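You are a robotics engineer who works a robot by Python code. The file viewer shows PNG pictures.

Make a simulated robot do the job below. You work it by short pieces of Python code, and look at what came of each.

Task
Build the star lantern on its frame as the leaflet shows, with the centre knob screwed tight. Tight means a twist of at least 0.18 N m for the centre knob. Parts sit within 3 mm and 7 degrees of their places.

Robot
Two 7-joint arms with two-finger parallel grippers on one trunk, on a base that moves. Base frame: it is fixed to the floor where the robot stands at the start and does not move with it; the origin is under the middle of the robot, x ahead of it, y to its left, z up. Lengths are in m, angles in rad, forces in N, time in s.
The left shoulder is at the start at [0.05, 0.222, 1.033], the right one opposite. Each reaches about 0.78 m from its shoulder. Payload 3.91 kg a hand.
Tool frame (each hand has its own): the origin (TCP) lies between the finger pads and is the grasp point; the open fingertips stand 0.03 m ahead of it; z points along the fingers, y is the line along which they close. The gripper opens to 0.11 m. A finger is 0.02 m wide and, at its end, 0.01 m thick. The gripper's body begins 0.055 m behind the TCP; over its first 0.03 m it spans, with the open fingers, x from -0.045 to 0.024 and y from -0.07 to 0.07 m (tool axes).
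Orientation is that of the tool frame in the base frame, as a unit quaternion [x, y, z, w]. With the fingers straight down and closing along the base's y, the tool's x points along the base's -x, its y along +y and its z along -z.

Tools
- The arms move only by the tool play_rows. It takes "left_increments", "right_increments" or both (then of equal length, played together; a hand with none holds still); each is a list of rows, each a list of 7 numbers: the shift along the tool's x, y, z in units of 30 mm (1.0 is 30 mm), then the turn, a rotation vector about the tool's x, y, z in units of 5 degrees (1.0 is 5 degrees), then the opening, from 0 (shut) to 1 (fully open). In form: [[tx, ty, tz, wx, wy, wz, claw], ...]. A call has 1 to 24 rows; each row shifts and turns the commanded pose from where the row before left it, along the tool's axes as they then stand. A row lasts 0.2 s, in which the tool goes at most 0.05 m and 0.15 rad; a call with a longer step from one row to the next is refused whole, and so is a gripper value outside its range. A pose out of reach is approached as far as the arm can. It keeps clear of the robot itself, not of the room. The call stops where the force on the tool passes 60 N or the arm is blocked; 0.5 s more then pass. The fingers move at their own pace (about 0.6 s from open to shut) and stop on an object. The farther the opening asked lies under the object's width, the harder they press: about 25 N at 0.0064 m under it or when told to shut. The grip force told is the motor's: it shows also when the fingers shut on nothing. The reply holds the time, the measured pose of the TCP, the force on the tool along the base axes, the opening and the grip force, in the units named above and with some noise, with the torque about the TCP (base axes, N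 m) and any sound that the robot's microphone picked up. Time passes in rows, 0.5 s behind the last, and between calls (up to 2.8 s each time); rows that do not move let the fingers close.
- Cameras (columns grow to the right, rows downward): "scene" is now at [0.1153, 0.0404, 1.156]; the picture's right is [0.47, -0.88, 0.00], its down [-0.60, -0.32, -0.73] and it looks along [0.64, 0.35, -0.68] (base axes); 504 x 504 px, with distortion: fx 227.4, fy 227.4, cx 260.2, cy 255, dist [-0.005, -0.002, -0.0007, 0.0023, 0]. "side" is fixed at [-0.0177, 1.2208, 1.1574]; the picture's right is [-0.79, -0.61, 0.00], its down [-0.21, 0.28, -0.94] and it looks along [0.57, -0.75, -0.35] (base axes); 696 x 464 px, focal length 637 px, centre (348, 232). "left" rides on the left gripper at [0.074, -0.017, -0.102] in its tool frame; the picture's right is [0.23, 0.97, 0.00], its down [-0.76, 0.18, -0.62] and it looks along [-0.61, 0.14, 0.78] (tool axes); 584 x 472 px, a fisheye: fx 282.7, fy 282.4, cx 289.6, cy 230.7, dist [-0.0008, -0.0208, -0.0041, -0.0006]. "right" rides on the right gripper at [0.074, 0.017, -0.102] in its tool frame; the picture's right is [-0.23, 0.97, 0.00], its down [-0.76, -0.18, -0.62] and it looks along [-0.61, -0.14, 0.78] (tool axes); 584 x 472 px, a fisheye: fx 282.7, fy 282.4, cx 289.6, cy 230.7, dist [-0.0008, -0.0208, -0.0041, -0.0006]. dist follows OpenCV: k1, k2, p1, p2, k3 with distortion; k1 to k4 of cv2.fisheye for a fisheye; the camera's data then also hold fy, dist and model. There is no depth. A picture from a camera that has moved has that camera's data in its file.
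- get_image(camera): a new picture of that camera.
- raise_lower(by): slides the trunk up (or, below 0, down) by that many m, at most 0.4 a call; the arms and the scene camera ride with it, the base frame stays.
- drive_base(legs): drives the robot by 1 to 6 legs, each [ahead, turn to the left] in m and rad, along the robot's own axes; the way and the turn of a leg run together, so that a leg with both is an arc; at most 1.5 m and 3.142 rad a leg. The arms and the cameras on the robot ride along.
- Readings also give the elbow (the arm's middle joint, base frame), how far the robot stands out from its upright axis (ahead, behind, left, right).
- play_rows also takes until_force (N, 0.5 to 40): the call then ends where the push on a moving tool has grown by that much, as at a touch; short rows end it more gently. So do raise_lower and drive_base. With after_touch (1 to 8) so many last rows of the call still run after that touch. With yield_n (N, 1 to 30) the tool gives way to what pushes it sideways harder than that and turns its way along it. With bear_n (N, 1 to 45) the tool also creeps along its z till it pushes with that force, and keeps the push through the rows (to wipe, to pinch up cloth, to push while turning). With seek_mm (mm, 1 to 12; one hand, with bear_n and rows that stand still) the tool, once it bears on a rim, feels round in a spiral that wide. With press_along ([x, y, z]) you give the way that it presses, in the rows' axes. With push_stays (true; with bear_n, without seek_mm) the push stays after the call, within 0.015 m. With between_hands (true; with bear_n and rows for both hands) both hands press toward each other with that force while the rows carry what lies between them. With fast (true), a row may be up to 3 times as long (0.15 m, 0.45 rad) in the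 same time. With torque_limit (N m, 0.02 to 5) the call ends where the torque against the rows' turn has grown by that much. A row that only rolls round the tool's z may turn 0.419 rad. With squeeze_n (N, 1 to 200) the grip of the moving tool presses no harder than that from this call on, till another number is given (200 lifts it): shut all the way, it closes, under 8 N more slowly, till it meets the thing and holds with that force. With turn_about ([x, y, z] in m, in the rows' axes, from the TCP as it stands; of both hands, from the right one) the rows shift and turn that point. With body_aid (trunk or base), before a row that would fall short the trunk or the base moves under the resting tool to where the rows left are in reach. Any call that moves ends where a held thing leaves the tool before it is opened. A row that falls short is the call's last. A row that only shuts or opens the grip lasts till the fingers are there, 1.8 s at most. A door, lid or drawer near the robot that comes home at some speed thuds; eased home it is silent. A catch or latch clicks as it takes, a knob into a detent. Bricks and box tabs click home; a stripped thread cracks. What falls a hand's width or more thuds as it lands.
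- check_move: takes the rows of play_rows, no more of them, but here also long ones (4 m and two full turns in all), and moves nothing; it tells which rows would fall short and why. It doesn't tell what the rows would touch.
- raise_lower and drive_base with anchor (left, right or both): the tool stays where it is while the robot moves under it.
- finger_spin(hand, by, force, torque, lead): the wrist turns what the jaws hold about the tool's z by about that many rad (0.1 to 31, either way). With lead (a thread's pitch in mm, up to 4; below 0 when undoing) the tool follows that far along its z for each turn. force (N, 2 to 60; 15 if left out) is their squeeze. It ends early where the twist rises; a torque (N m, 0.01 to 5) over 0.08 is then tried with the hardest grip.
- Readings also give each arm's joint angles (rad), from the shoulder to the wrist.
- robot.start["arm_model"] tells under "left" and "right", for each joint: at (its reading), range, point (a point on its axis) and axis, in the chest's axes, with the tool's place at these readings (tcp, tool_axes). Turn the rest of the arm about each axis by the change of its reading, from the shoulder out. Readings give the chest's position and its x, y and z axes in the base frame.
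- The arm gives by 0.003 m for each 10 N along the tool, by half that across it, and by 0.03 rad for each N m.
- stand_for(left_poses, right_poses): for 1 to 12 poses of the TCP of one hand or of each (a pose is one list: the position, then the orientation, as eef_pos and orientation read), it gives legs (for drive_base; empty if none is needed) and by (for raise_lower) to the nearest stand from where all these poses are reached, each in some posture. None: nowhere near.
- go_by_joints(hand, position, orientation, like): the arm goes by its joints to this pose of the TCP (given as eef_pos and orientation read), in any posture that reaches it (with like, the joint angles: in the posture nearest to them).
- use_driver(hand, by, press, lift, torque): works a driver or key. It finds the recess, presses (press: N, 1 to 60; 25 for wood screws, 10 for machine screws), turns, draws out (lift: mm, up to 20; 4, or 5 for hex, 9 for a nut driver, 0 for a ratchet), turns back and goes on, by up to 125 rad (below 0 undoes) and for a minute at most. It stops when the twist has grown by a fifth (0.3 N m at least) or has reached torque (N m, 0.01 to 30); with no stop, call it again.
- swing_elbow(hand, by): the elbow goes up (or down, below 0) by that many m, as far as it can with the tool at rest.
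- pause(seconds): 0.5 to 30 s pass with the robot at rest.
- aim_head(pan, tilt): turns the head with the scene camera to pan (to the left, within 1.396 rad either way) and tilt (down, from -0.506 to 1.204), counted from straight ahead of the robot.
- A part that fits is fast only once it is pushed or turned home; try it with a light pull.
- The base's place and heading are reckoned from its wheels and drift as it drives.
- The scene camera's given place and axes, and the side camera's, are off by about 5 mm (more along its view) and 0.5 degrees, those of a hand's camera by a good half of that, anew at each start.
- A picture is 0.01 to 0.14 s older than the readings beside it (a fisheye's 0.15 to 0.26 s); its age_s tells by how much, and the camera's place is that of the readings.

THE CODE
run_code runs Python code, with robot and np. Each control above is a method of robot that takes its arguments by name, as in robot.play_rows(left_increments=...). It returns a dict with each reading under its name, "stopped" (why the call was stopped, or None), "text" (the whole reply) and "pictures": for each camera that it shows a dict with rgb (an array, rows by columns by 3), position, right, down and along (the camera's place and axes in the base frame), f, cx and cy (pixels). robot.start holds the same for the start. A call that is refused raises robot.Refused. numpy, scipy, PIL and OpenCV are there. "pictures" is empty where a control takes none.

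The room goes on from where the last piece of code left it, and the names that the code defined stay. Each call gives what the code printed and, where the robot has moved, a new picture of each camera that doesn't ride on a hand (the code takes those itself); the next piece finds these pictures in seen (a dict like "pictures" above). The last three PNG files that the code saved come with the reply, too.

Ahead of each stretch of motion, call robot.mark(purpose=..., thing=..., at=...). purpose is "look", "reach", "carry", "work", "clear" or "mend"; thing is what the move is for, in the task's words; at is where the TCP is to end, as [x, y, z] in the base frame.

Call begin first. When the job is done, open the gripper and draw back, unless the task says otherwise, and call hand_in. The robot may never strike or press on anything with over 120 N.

Request:
begin()

```text
The code runs in /workdir/runs/start0.
clock: 0.0
left_eef_pos: [0.2431, 0.3765, 1.0612]
left_orientation: [0.0, 1.0, 0.001, 0.001]
left_ft_force: [0.2, -0.2, -0.2]
left_torque: [-0.01, 0.01, 0.0]
left_finger_gap: 0.1097
left_gripper_force: 0.0
left_joint angles: [0.567, 2.121, -0.044, 2.089, 2.276, -1.792, 0.424]
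left_elbow: [-0.0166, 0.4785, 1.1724]
right_eef_pos: [0.4039, 0.013, 1.0787]
right_orientation: [0.0, 1.0, 0.001, 0.0]
right_ft_force: [1.0, -0.1, 0.0]
right_torque: [-0.06, -0.03, 0.0]
right_finger_gap: 0.1102
right_gripper_force: 0.0
right_joint angles: [1.922, 0.108, -1.227, 1.335, -1.292, 2.005, -1.792]
right_elbow: [0.3285, -0.2352, 1.1421]
trunk travel left (down, up): [-0.275, 0.207]
robot x, y, heading: [0.0006, 0.0019, -0.002]
stands out: [0.448, 0.293, 0.549, 0.303]
chest position: [-0.001, -0.0013, 1.0318]
chest axes: [[1.0, 0.0, 0.0], [0.0, 1.0, 0.0], [0.0, 0.0, 1.0]]
head pan, tilt: [0.492, 0.75]
at 0 s; pictures: scene, side
```

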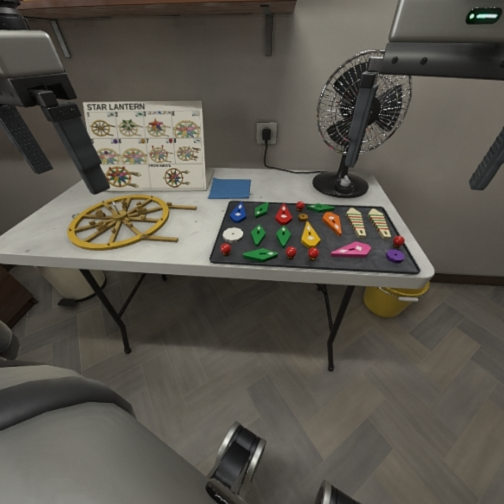

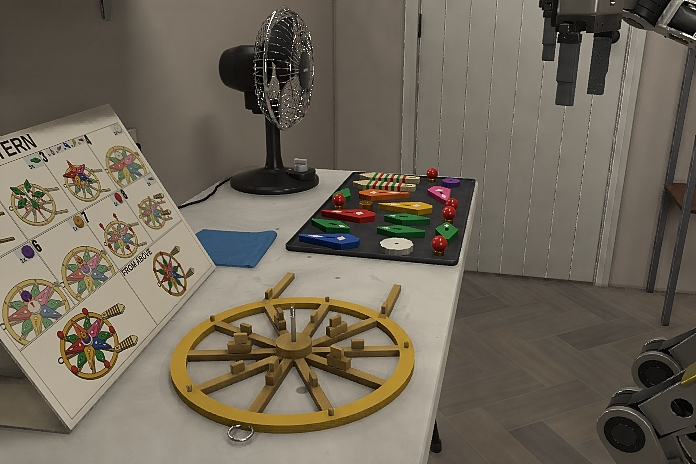

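```python
from PIL import Image
import cv2, json
print(robot.start.keys())
for k,v in robot.start.items():
    if k not in ('pictures','text'): print(k, v)
P={}
for c in ['scene','side','left','right']:
    r=robot.get_image(camera=c)
    print(r.keys())
    p=r['pictures'][c]; P[c]=p
    print({k:v for k,v in p.items() if k!='rgb'})
    Image.fromarray(p['rgb']).save(f'{c}0.png')
```

```text
dict_keys(['stopped', 'text', 'clock', 'left_eef_pos', 'left_orientation', 'left_ft_force', 'left_torque', 'left_finger_gap', 'left_gripper_force', 'left_joint angles', 'left_elbow', 'right_eef_pos', 'right_orientation', 'right_ft_force', 'right_torque', 'right_finger_gap', 'right_gripper_force', 'right_joint angles', 'right_elbow', 'trunk travel left (down, up)', 'robot x, y, heading', 'stands out', 'chest position', 'chest axes', 'head pan, tilt', 'pictures', 'arm_model'])
stopped None
clock 0.0
left_eef_pos [0.2431, 0.3765, 1.0612]
left_orientation [0.0, 1.0, 0.001, 0.001]
left_ft_force [0.2, -0.2, -0.2]
left_torque [-0.01, 0.01, 0.0]
left_finger_gap 0.1097
left_gripper_force 0.0
left_joint angles [0.567, 2.121, -0.044, 2.089, 2.276, -1.792, 0.424]
left_elbow [-0.0166, 0.4785, 1.1724]
right_eef_pos [0.4039, 0.013, 1.0787]
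right_orientation [0.0, 1.0, 0.001, 0.0]
right_ft_force [1.0, -0.1, 0.0]
right_torque [-0.06, -0.03, 0.0]
right_finger_gap 0.1102
right_gripper_force 0.0
right_joint angles [1.922, 0.108, -1.227, 1.335, -1.292, 2.005, -1.792]
right_elbow [0.3285, -0.2352, 1.1421]
trunk travel left (down, up) [-0.275, 0.207]
robot x, y, heading [0.0006, 0.0019, -0.002]
stands out [0.448, 0.293, 0.549, 0.303]
chest position [-0.001, -0.0013, 1.0318]
chest axes [[1.0, 0.0, 0.0], [0.0, 1.0, 0.0], [0.0, 0.0, 1.0]]
head pan, tilt [0.492, 0.75]
arm_model {'left': {'at': [0.56723, 2.11988, -0.04433, 2.08951, 2.27626, -1.79315, 0.42481], 'range': [[-1.15192, 2.96706], [-0.40143, 2.56563], [-2.56563, 2.56563], [0.03491, 2.51327], [-2.86234, 2.86234], [-2.00713, 2.00713], [-3.00197, 3.00197]], 'point': [[0.05, 0.1578, 0.0], [0.05, 0.2222, 0.0], [0.025, 0.2984, 0.0393], [-0.0162, 0.4766, 0.1411], [0.0694, 0.4545, 0.1741], [0.2433, 0.3756, 0.2172], [0.2433, 0.3756, 0.1622]], 'axis': [[0.0, -1.0, 0.0], [0.8434, 0.0, 0.5373], [0.2804, -0.853, -0.4402], [0.4206, 0.5214, -0.7425], [-0.8884, 0.4028, -0.2203], [-0.4129, -0.9108, -0.0002], [0.0002, -0.0003, 1.0]], 'slides': [False, False, False, False, False, False, False], 'tcp': [0.2433, 0.3756, 0.0272], 'tool_axes': [[-1.0, 0.0008, 0.0002], [0.0008, 1.0, 0.0003], [-0.0002, 0.0003, -1.0]]}, 'right': {'at': [1.92196, 0.10856, -1.22766, 1.33465, -1.29119, 2.00503, -1.79228], 'range': [[-1.15192, 2.96706], [-0.40143, 2.56563], [-2.56563, 2.56563], [0.03491, 2.51327], [-2.86234, 2.86234], [-2.00713, 2.00713], [-3.00197, 3.00197]], 'point': [[0.05, -0.1578, 0.0], [0.05, -0.2222, 0.0], [0.1333, -0.2319, 0.0305], [0.3274, -0.2358, 0.1088], [0.364, -0.1607, 0.1526], [0.403, 0.0126, 0.2351], [0.403, 0.0126, 0.1801]], 'axis': [[0.0, -1.0, 0.0], [0.344, 0.0, -0.939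], [0.9334, -0.1084, 0.342], [-0.3582, -0.3344, 0.8717], [0.1991, 0.8848, 0.4213], [-0.9756, 0.2196, -0.0001], [0.0003, 0.0006, -1.0]], 'slides': [False, False, False, False, False, False, False], 'tcp': [0.403, 0.0127, 0.0451], 'tool_axes': [[-1.0, -0.0002, -0.0003], [-0.0002, 1.0, 0.0006], [0.0003, 0.0006, -1.0]]}}
dict_keys(['stopped', 'text', 'taken', 'pictures'])
{'position': array([0.1153, 0.0404, 1.156 ]), 'right': array([ 0.473 , -0.8811,  0.    ]), 'down': array([-0.6006, -0.3224, -0.7317]), 'along': array([ 0.6447,  0.3461, -0.6817]), 'f': 227.4, 'cx': 260.2, 'cy': 255.0, 'fy': 227.4, 'dist': array([-0.005 , -0.002 , -0.0007,  0.0023,  0.    ]), 'model': 'radial', 'age_s': 0.091}
dict_keys(['stopped', 'text', 'taken', 'pictures'])
{'position': array([-0.0177,  1.2208,  1.1574]), 'right': array([-0.7946, -0.6072,  0.    ]), 'down': array([-0.2107,  0.2758, -0.9378]), 'along': array([ 0.5694, -0.7452, -0.3471]), 'f': 637.4, 'cx': 348.0, 'cy': 232.0, 'age_s': 0.097}
dict_keys(['stopped', 'text', 'taken', 'pictures'])
{'position': array([0.1707, 0.3594, 1.1617]), 'right': array([-0.2271,  0.9738, -0.0017]), 'down': array([0.761 , 0.1786, 0.6237]), 'along': array([ 0.6078,  0.1404, -0.7816]), 'f': 282.7, 'cx': 289.6, 'cy': 230.7, 'fy': 282.4, 'dist': array([-0.0008, -0.0208, -0.0041, -0.0006]), 'model': 'fisheye', 'age_s': 0.181}
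dict_keys(['stopped', 'text', 'taken', 'pictures'])
{'position': array([0.3303, 0.0283, 1.1816]), 'right': array([0.2268, 0.974 , 0.001 ]), 'down': array([ 0.7616, -0.178 ,  0.6232]), 'along': array([ 0.6071, -0.1406, -0.7821]), 'f': 282.7, 'cx': 289.6, 'cy': 230.7, 'fy': 282.4, 'dist': array([-0.0008, -0.0208, -0.0041, -0.0006]), 'model': 'fisheye', 'age_s': 0.22}
at 0 s; pictures: side0.png, left0.png, right0.png
```

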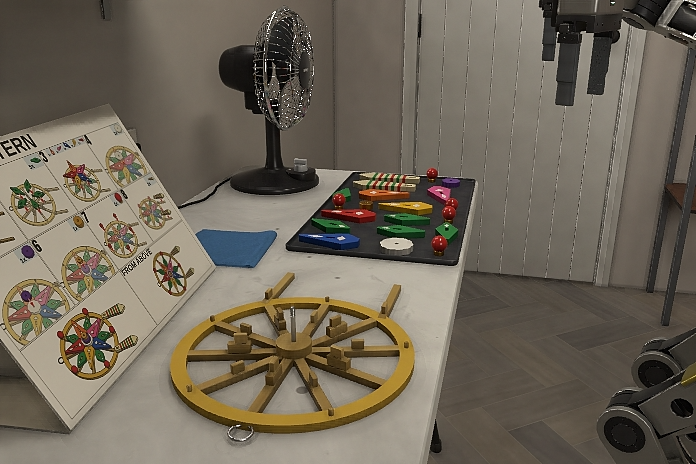

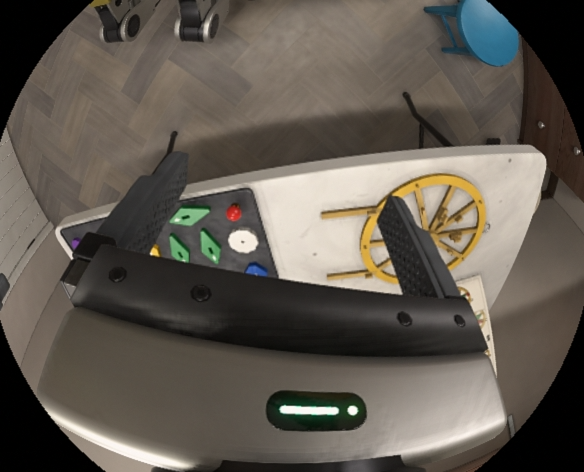

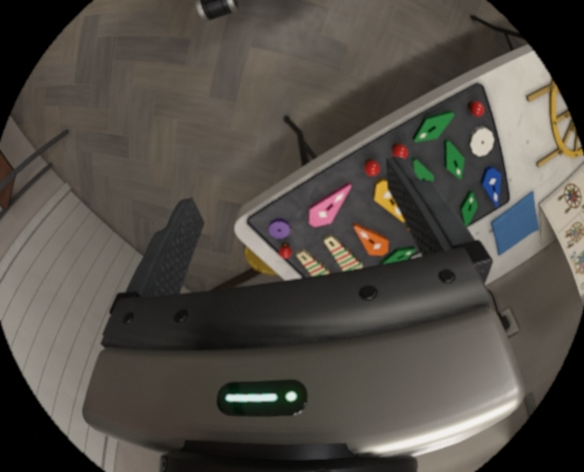

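```python
def grab(c,n=1):
    acc=None
    for i in range(n):
        p=robot.get_image(camera=c)['pictures'][c]
        acc = p['rgb'].astype(np.float32) if acc is None else acc+p['rgb']
    p=dict(p); p['rgb']=np.clip(acc/n+0.5,0,255).astype(np.uint8)
    return p
def crop(p,x0,y0,x1,y1,s,name):
    im=p['rgb'] if isinstance(p,dict) else p
    o=cv2.resize(im[y0:y1,x0:x1],None,fx=s,fy=s,interpolation=cv2.INTER_CUBIC)
    if name: Image.fromarray(o).save(name)
    return o
S0=grab('scene',8); D0=grab('side',8); L0=grab('left',4); R0=grab('right',4)
crop(S0,70,90,220,200,7,'a.png'); crop(D0,0,95,230,440,4,'b.png'); crop(S0,200,190,430,285,6,'c.png')
```

```text
at 0 s; pictures: a.png, b.png, c.png
```

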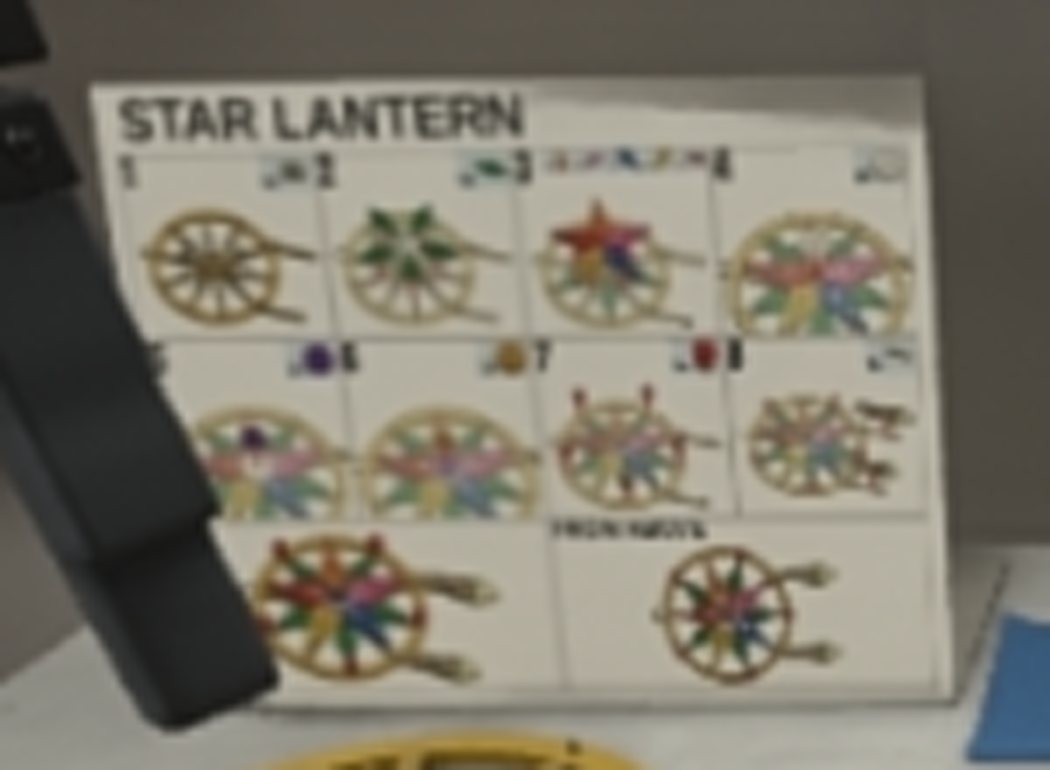

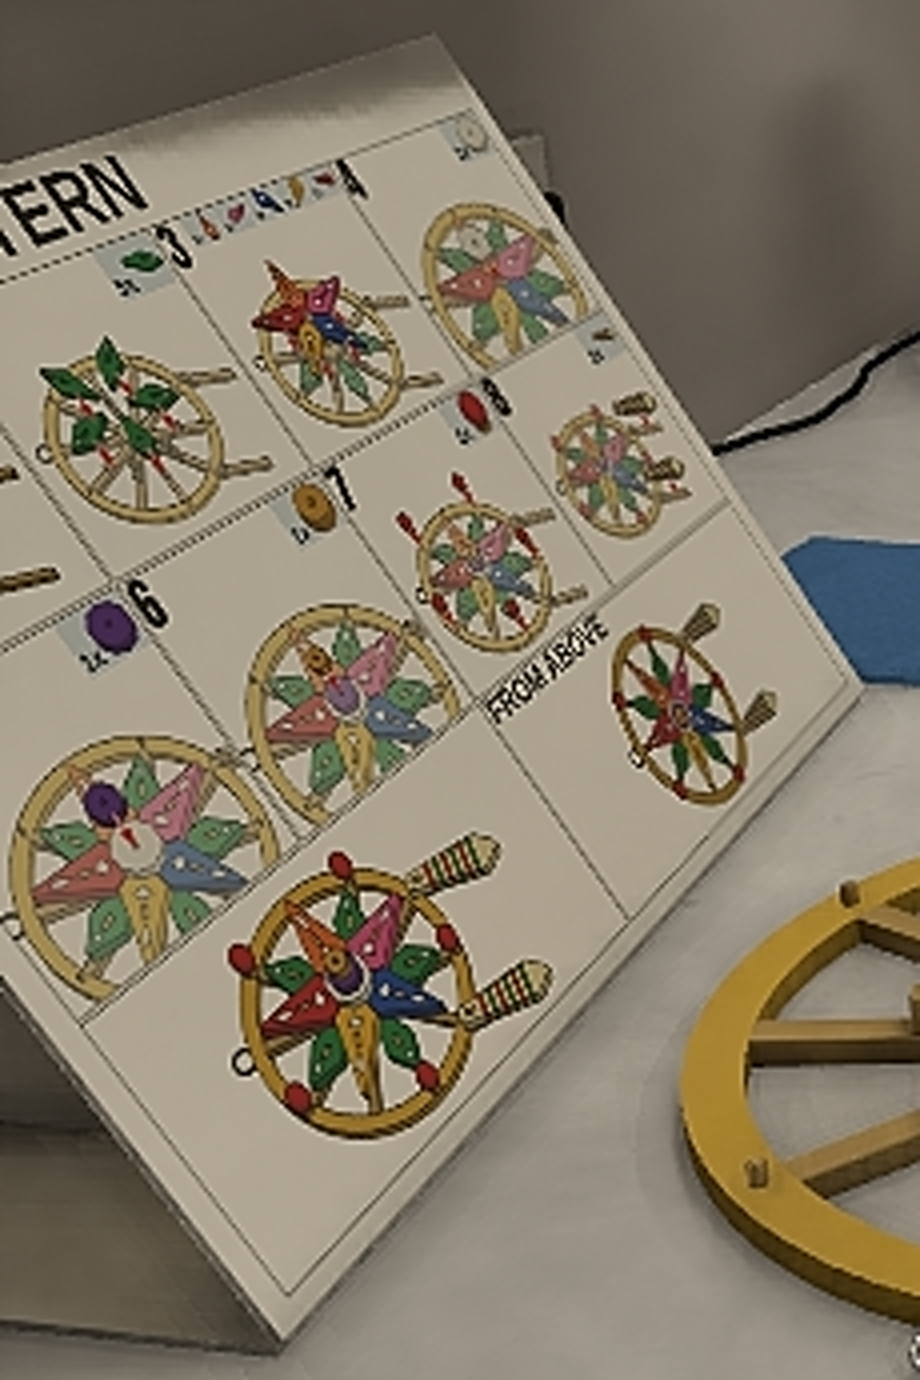

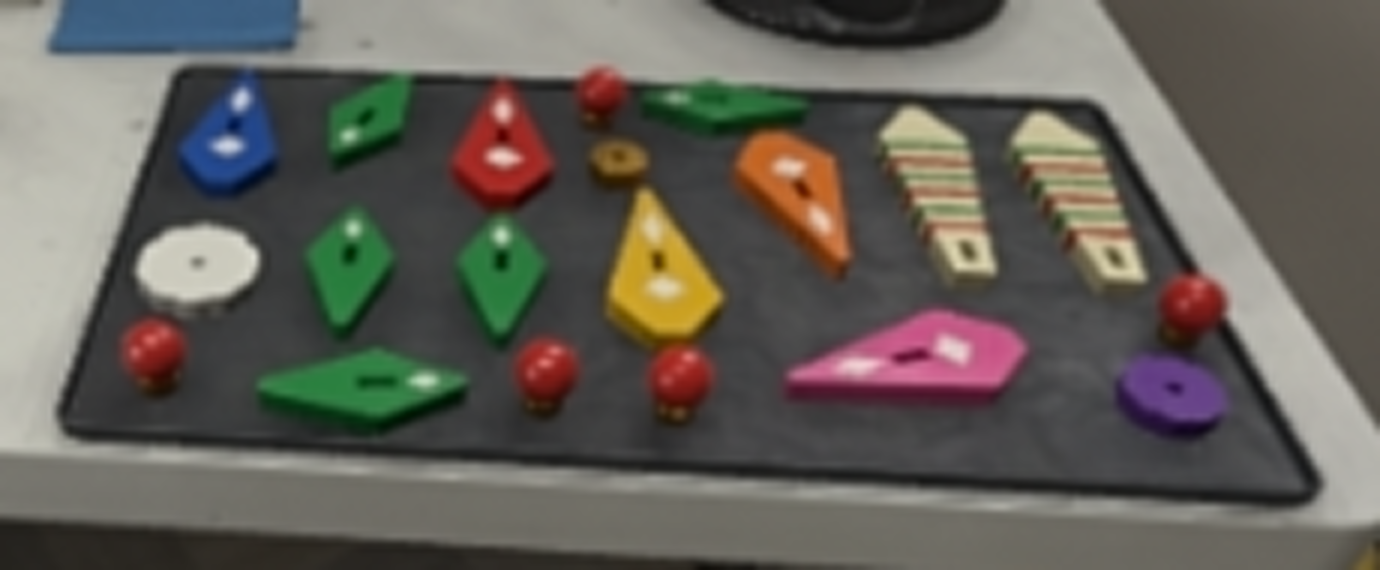

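```python
crop(D0,160,260,425,450,5,'a.png'); crop(D0,280,155,485,275,7,'b.png'); crop(S0,55,185,205,260,9,'c.png')
```

```text
at 0 s; pictures: a.png, b.png, c.png
```

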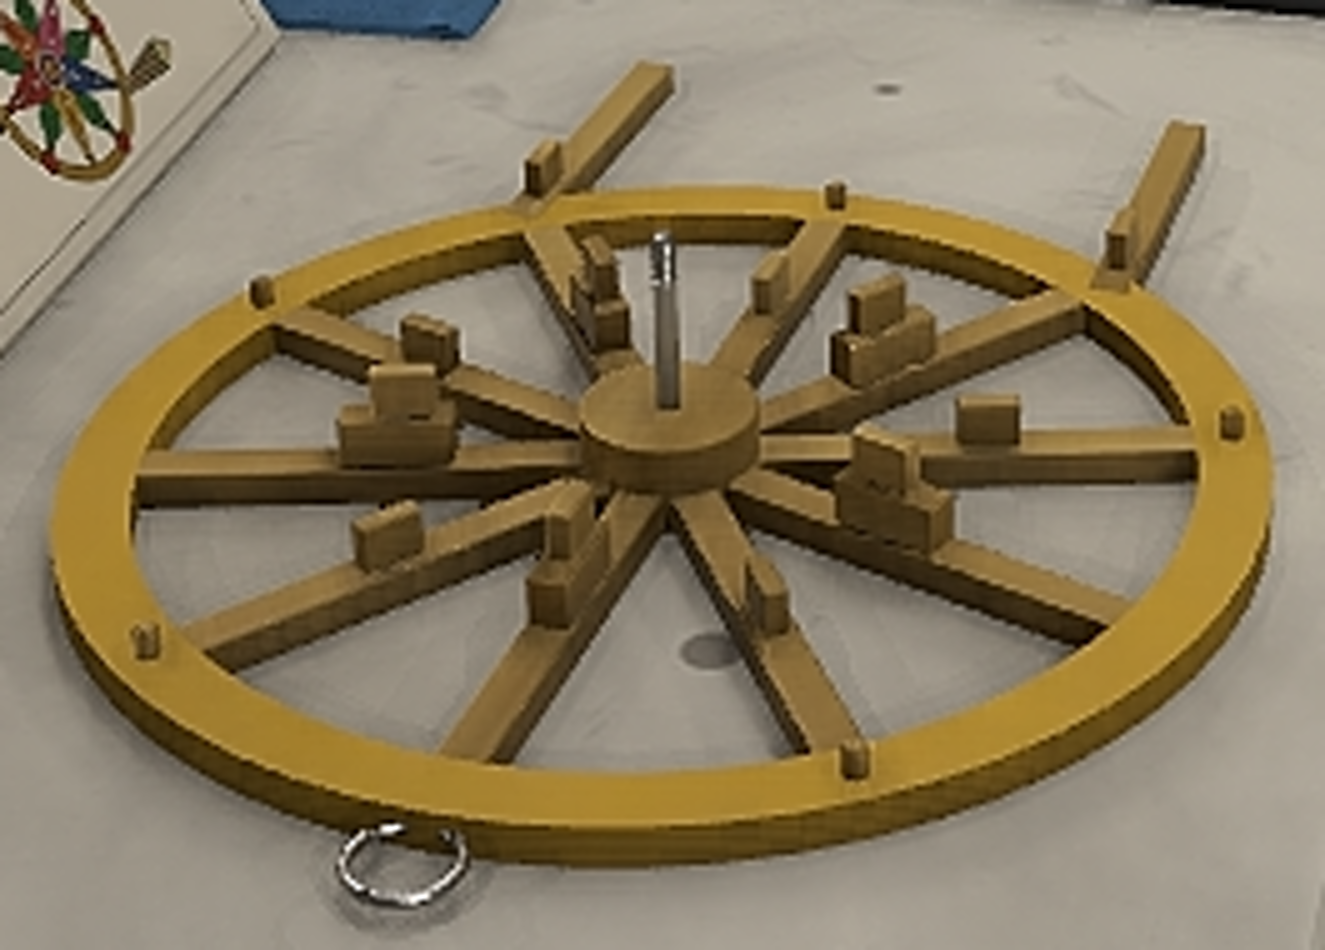

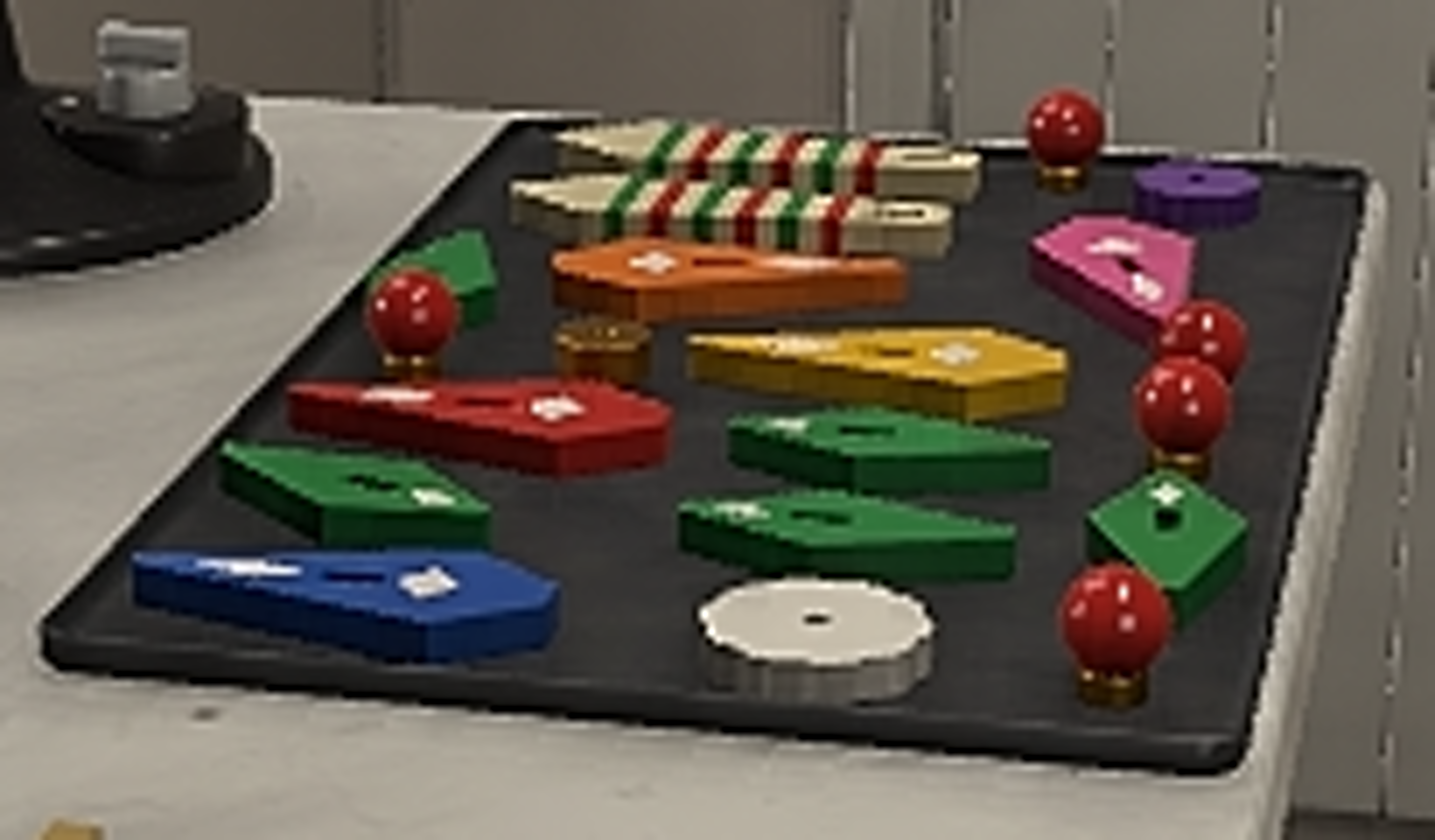

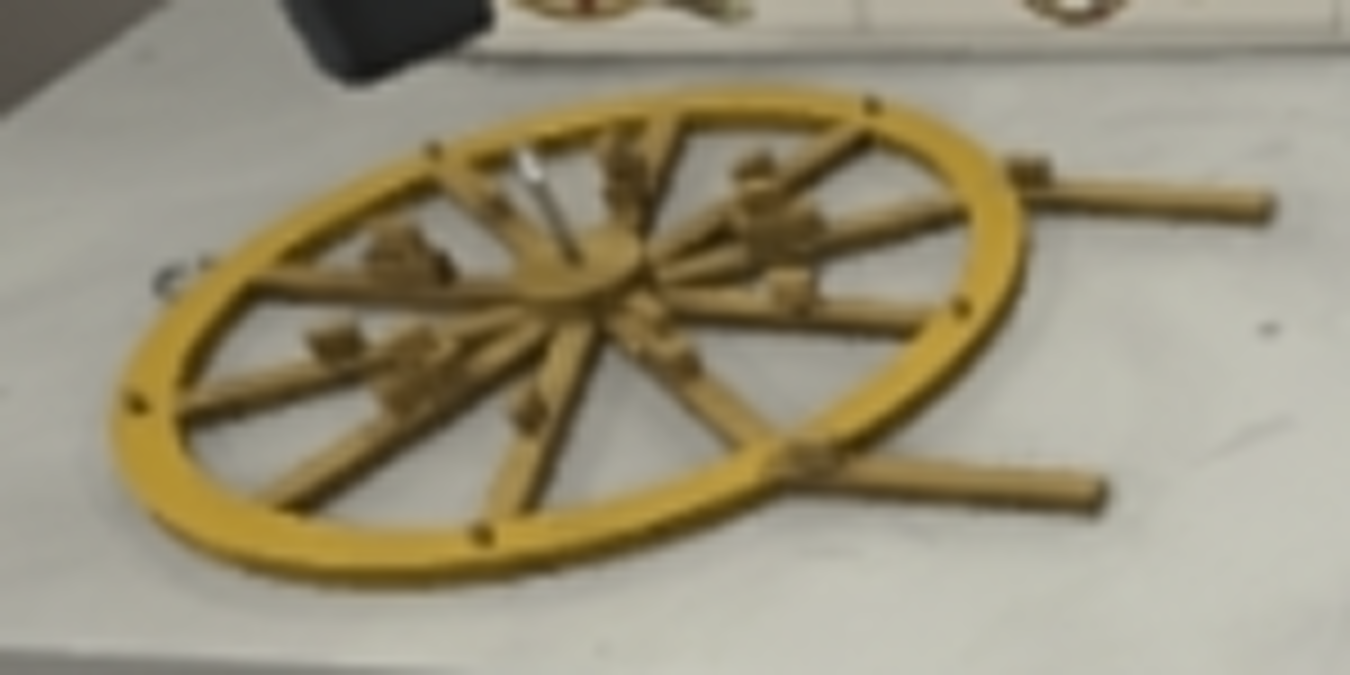

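```python
from scipy.spatial.transform import Rotation as Rot
from scipy.optimize import least_squares
def camR(p):
    M=np.array([p['right'],p['down'],p['along']],float)
    u,s,vt=np.linalg.svd(M); return u@vt
def proj(p,X):
    X=np.asarray(X,float); q=(X-p['position'])@camR(p).T
    f=p['f']; fy=p.get('fy',f); m=p.get('model')
    if m=='fisheye':
        r=np.hypot(q[...,0],q[...,1]); th=np.arctan2(r,q[...,2]); k=p['dist']
        td=th*(1+k[0]*th**2+k[1]*th**4+k[2]*th**6+k[3]*th**8)
        s=td/np.maximum(r,1e-12); x=q[...,0]*s; y=q[...,1]*s
    else:
        x=q[...,0]/q[...,2]; y=q[...,1]/q[...,2]
        if m=='radial':
            k1,k2,p1,p2,k3=p['dist']; r2=x*x+y*y; g=1+k1*r2+k2*r2**2+k3*r2**3
            x,y=x*g+2*p1*x*y+p2*(r2+2*x*x), y*g+p1*(r2+2*y*y)+2*p2*x*y
    return np.stack([f*x+p['cx'],fy*y+p['cy']],-1)
def ray(p,uv):
    uv=np.asarray(uv,float); f=p['f']; fy=p.get('fy',f); m=p.get('model')
    x=(uv[...,0]-p['cx'])/f; y=(uv[...,1]-p['cy'])/fy
    if m=='fisheye':
        td=np.hypot(x,y); th=td.copy(); k=p['dist']
        for i in range(25): th=td/(1+k[0]*th**2+k[1]*th**4+k[2]*th**6+k[3]*th**8)
        s=np.sin(th)/np.maximum(td,1e-12); d=np.stack([x*s,y*s,np.cos(th)],-1)
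    else:
        if m=='radial':
            k1,k2,p1,p2,k3=p['dist']; x0,y0=x,y
            for i in range(15):
                r2=x*x+y*y; g=1+k1*r2+k2*r2**2+k3*r2**3
                x,y=(x0-2*p1*x*y-p2*(r2+2*x*x))/g,(y0-p1*(r2+2*y*y)-2*p2*x*y)/g
        d=np.stack([x,y,np.ones_like(x)],-1); d/=np.linalg.norm(d,axis=-1,keepdims=True)
    return d@camR(p)
def onz(p,uv,z):
    d=ray(p,uv); t=(z-p['position'][2])/d[...,2]; return p['position']+d*t[...,None]
def tri(obs):
    A=np.zeros((3,3)); b=np.zeros(3)
    for p,uv in obs:
        d=ray(p,uv); M=np.eye(3)-np.outer(d,d); A+=M; b+=M@p['position']
    X=np.linalg.solve(A,b)
    return X,[np.round(proj(p,X)-uv,1) for p,uv in obs]
def cp(x0,y0,s,u,v): return np.array([x0+(u+0.5)/s-0.5,y0+(v+0.5)/s-0.5])
np.set_printoptions(precision=4,suppress=True,linewidth=160)
pairs={'posttop':((662,236),(523,156)),'postbase':((668,405),(576,262)),'peg1':((147,635),(433,148)),'peg2':((853,755),(134,402)),'peg3':((1231,418),(481,532)),'peg4':((835,190),(960,305)),'peg5':((261,286),(872,103)),'tailA':((655,66),(1268,198)),'tailB':((1188,127),(1100,482))}
for k,(a,b) in pairs.items():
    print(k,*tri([(D0,cp(160,260,5,*a)),(S0,cp(55,185,9,*b))]))
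pairs={'white':((817,619),(197,262)),'purple':((1196,178),(1173,387)),'blue':((355,576),(235,122)),'red':((484,402),(503,134)),'pink':((1130,264),(912,355)),'bead':((1115,620),(155,350)),'bead2':((1066,129),(1192,303)),'knob':((603,331),(620,156))}
for k,(a,b) in pairs.items():
    print(k,*tri([(D0,cp(280,155,7,*a)),(S0,cp(200,190,6,*b))]))
```

```text
posttop [0.4435 0.723  0.8098] [array([1.7, 2.5]), array([ 0.2, -1.2])]
postbase [0.4435 0.724  0.7662] [array([1.1, 1.4]), array([ 0.2, -0.7])]
peg1 [0.4762 0.8566 0.7589] [array([1. , 1.5]), array([ 0.1, -0.5])]
peg2 [0.3267 0.7962 0.7579] [array([2.3, 2.5]), array([ 0.5, -1.1])]
peg3 [0.3387 0.6342 0.7574] [array([1.9, 1.9]), array([ 0.5, -1.1])]
peg4 [0.496  0.596  0.7578] [array([0.9, 1.3]), array([ 0.2, -0.7])]
peg5 [0.5813 0.7327 0.7585] [array([0.5, 0.8]), array([ 0.1, -0.3])]
tailA [0.6054 0.5523 0.7526] [array([0.1, 0.2]), array([ 0. , -0.1])]
tailB [0.4485 0.4885 0.752 ] [array([0.5, 0.6]), array([ 0.1, -0.4])]
white [0.5368 0.357  0.7575] [array([0.4, 0.6]), array([ 0.1, -0.4])]
purple [ 0.6626 -0.0624  0.7557] [array([0.1, 0.2]), array([ 0.1, -0.2])]
blue [0.6457 0.4044 0.7596] [array([-0.1, -0.2]), array([-0. ,  0.2])]
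red [0.7053 0.2725 0.7584] [array([-0.1, -0.1]), array([-0. ,  0.1])]
pink [0.6288 0.0413 0.7571] [array([0.1, 0.1]), array([ 0. , -0.1])]
bead [0.4674 0.3322 0.7658] [array([0.6, 0.7]), array([ 0.2, -0.6])]
bead2 [ 0.7132 -0.0623  0.765 ] [array([-0.1, -0.1]), array([-0. ,  0.1])]
knob [0.7101 0.2085 0.7619] [array([0., 0.]), array([ 0., -0.])]
at 0 s; pictures: none, as the robot has not moved
```

```python
def ortho(p,c,w,h,res,z,ang=0.0):
    # top view: picture up = base direction ang, picture right = ang-90deg
    nx=int(round(w/res)); ny=int(round(h/res))
    up=np.array([np.cos(ang),np.sin(ang),0]); rt=np.array([np.sin(ang),-np.cos(ang),0])
    u,v=np.meshgrid((np.arange(nx)-(nx-1)/2)*res,(np.arange(ny)-(ny-1)/2)*res)
    X=np.array([c[0],c[1],z])+u[...,None]*rt-v[...,None]*up
    uv=proj(p,X).astype(np.float32)
    return cv2.remap(p['rgb'],uv[...,0],uv[...,1],cv2.INTER_CUBIC)
def save(a,n): Image.fromarray(np.ascontiguousarray(a)).save(n)
TA=np.deg2rad(22)
save(ortho(S0,[0.6,0.4],1.4,0.8,0.001,0.756,TA),'a.png')
# leaflet
cs=[cp(70,90,7,*q) for q in [(92,83),(922,76),(952,700)]]
cd=[cp(0,95,4,*q) for q in [(436,35),(866,688),(283,1345)]]
TR=tri([(S0,cs[1]),(D0,cd[0])]); BR=tri([(S0,cs[2]),(D0,cd[1])]); print(TR,BR)
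BL=onz(D0,cd[2],BR[0][2]); print(BL)
TR=TR[0];BR=BR[0]
def leaf(p,res=0.00028):
    ex=BR-BL; W=np.linalg.norm(ex); ex/=W; ey=BR-TR; H=np.linalg.norm(ey); ey/=H
    u,v=np.meshgrid(np.arange(int(W/res))*res,np.arange(int(H/res))*res)
    X=TR-ex*W+u[...,None]*ex+v[...,None]*ey
    uv=proj(p,X).astype(np.float32)
    return cv2.remap(p['rgb'],uv[...,0],uv[...,1],cv2.INTER_CUBIC)
save(leaf(D0),'b.png')
```

```text
(array([0.854 , 0.6726, 1.0086]), [array([0. , 0.8]), array([-0.4, -1.5])]) (array([0.7219, 0.6018, 0.75  ]), [array([-0.,  0.]), array([-0. , -0.1])])
[0.5235 0.9694 0.75  ]
at 0 s; pictures: a.png, b.png
```

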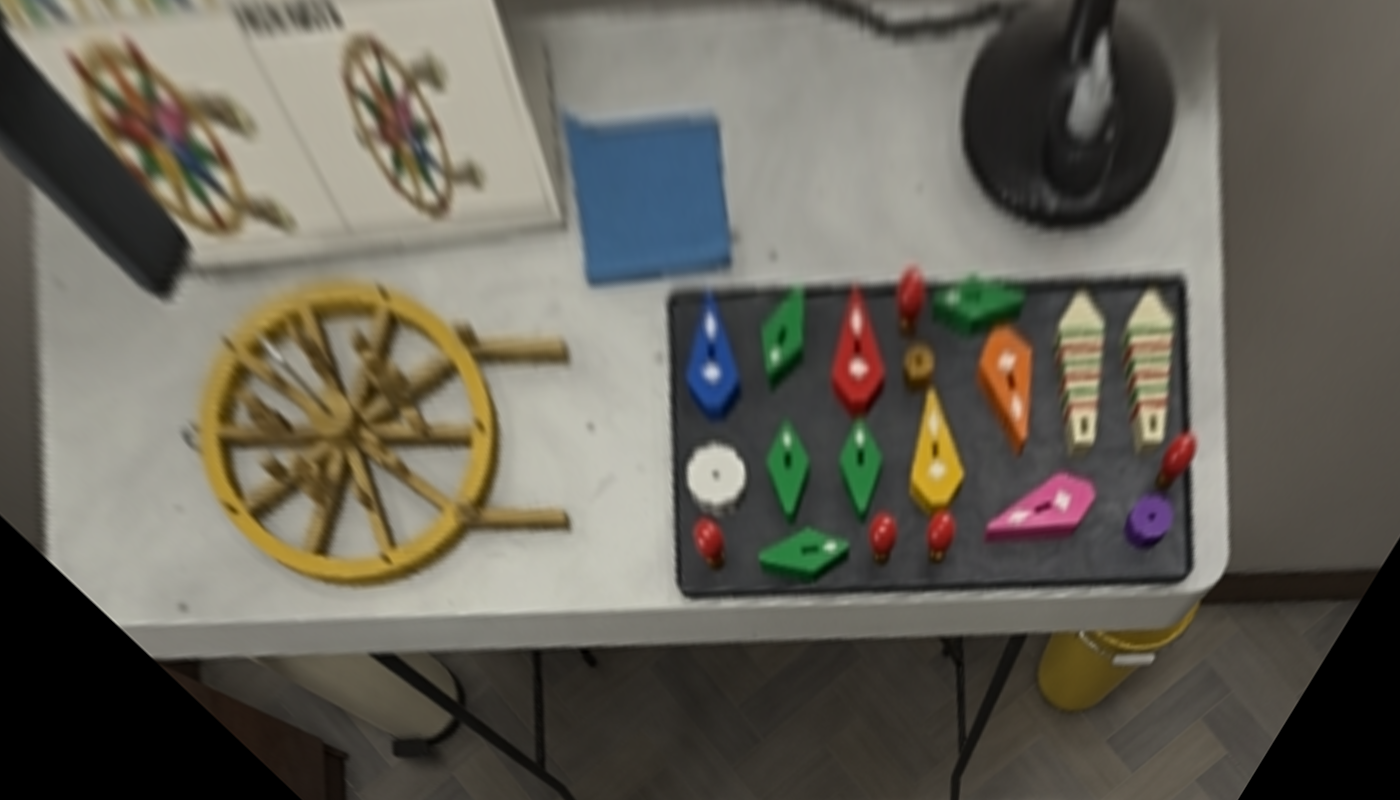

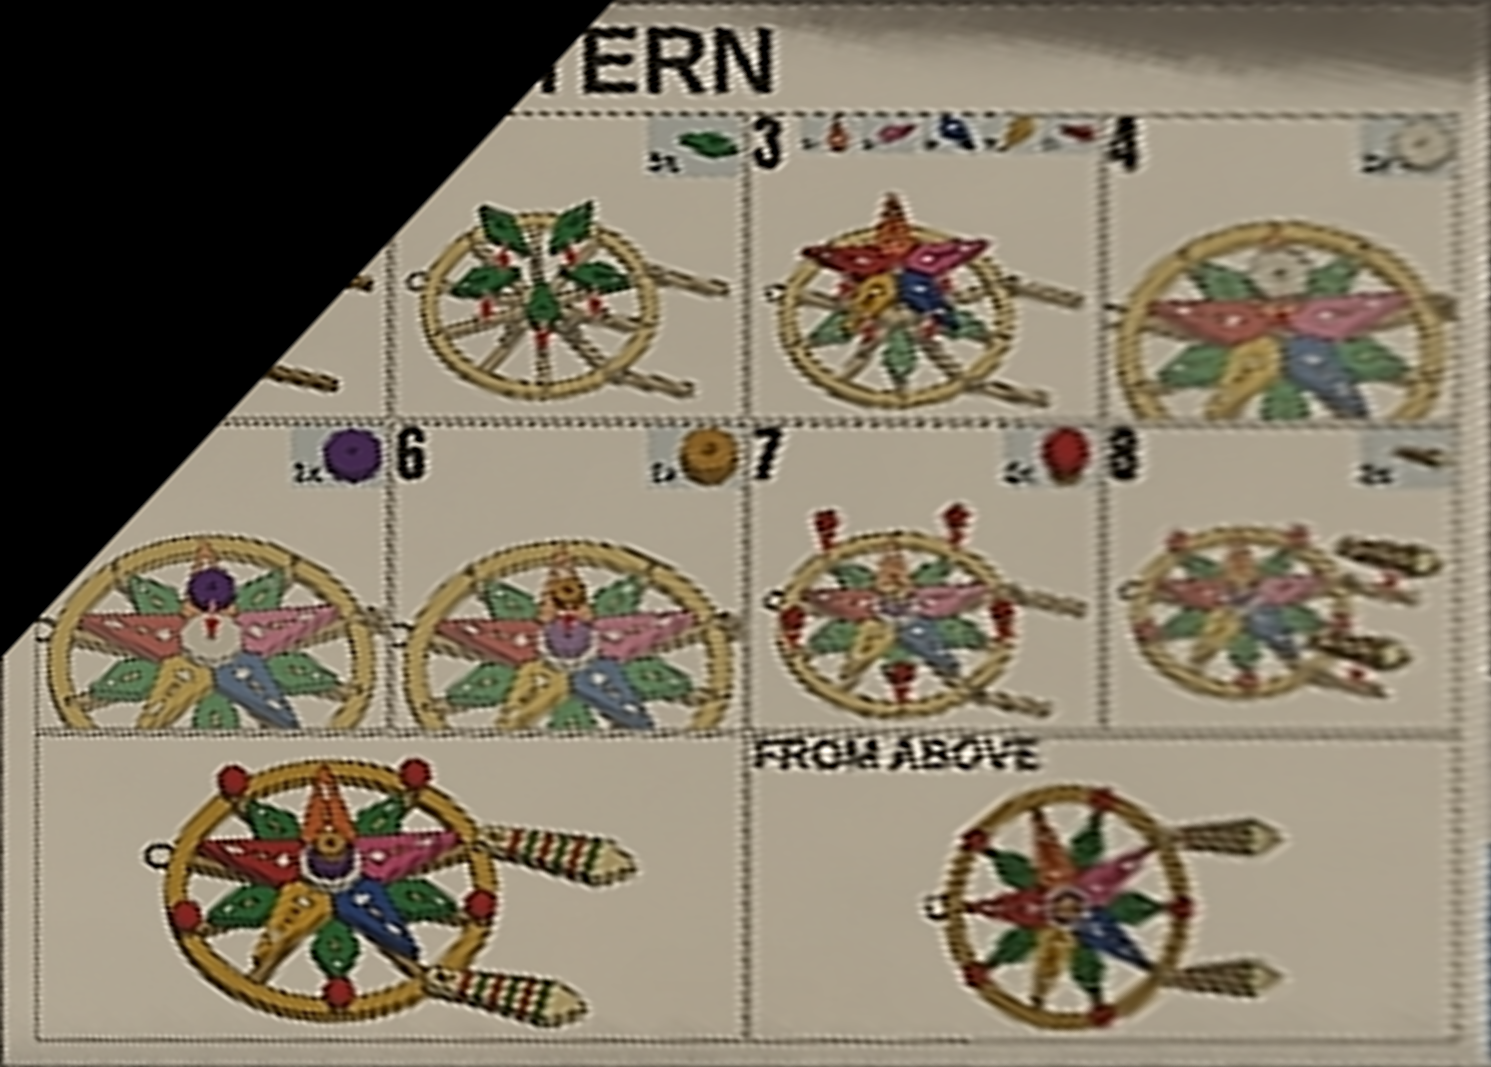

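```python
for uv in [(60,256.5),(200,264),(300,269.5),(410,275.5)]: print('edge scene',onz(S0,uv,0.742))
for uv in [(478,190),(462,280),(445,370),(430,450)]: print('edge side',onz(D0,uv,0.742))
for uv in [(128,351),(331,369),(165,279),(322,289)]: print('foot',onz(S0,uv,0.0))
print(tri([(D0,(628,435)),(S0,(237,462)),(L0,(200,25))]))
crop(S0,0,230,504,504,3,'a.png'); crop(L0,0,0,584,260,2.6,'b.png'); crop(D0,400,0,696,464,2.5,'c.png')
```

```text
edge scene [0.2474 0.7204 0.742 ]
edge scene [0.4038 0.3707 0.742 ]
edge scene [0.507  0.1379 0.742 ]
edge scene [ 0.6143 -0.1049  0.742 ]
edge side [ 0.5956 -0.071   0.742 ]
edge side [0.3914 0.3924 0.742 ]
edge side [0.2865 0.6334 0.742 ]
edge side [0.2281 0.7674 0.742 ]
foot [0.2456 0.8852 0.    ]
foot [ 0.6554 -0.0585  0.    ]
foot [0.6972 1.0793 0.    ]
foot [1.1138 0.1263 0.    ]
(array([0.1546, 0.1202, 0.3901]), [array([5.9, 1.3]), array([ 3.3, -6.4]), array([ 1.4, -1.4])])
at 0 s; pictures: a.png, b.png, c.png
```

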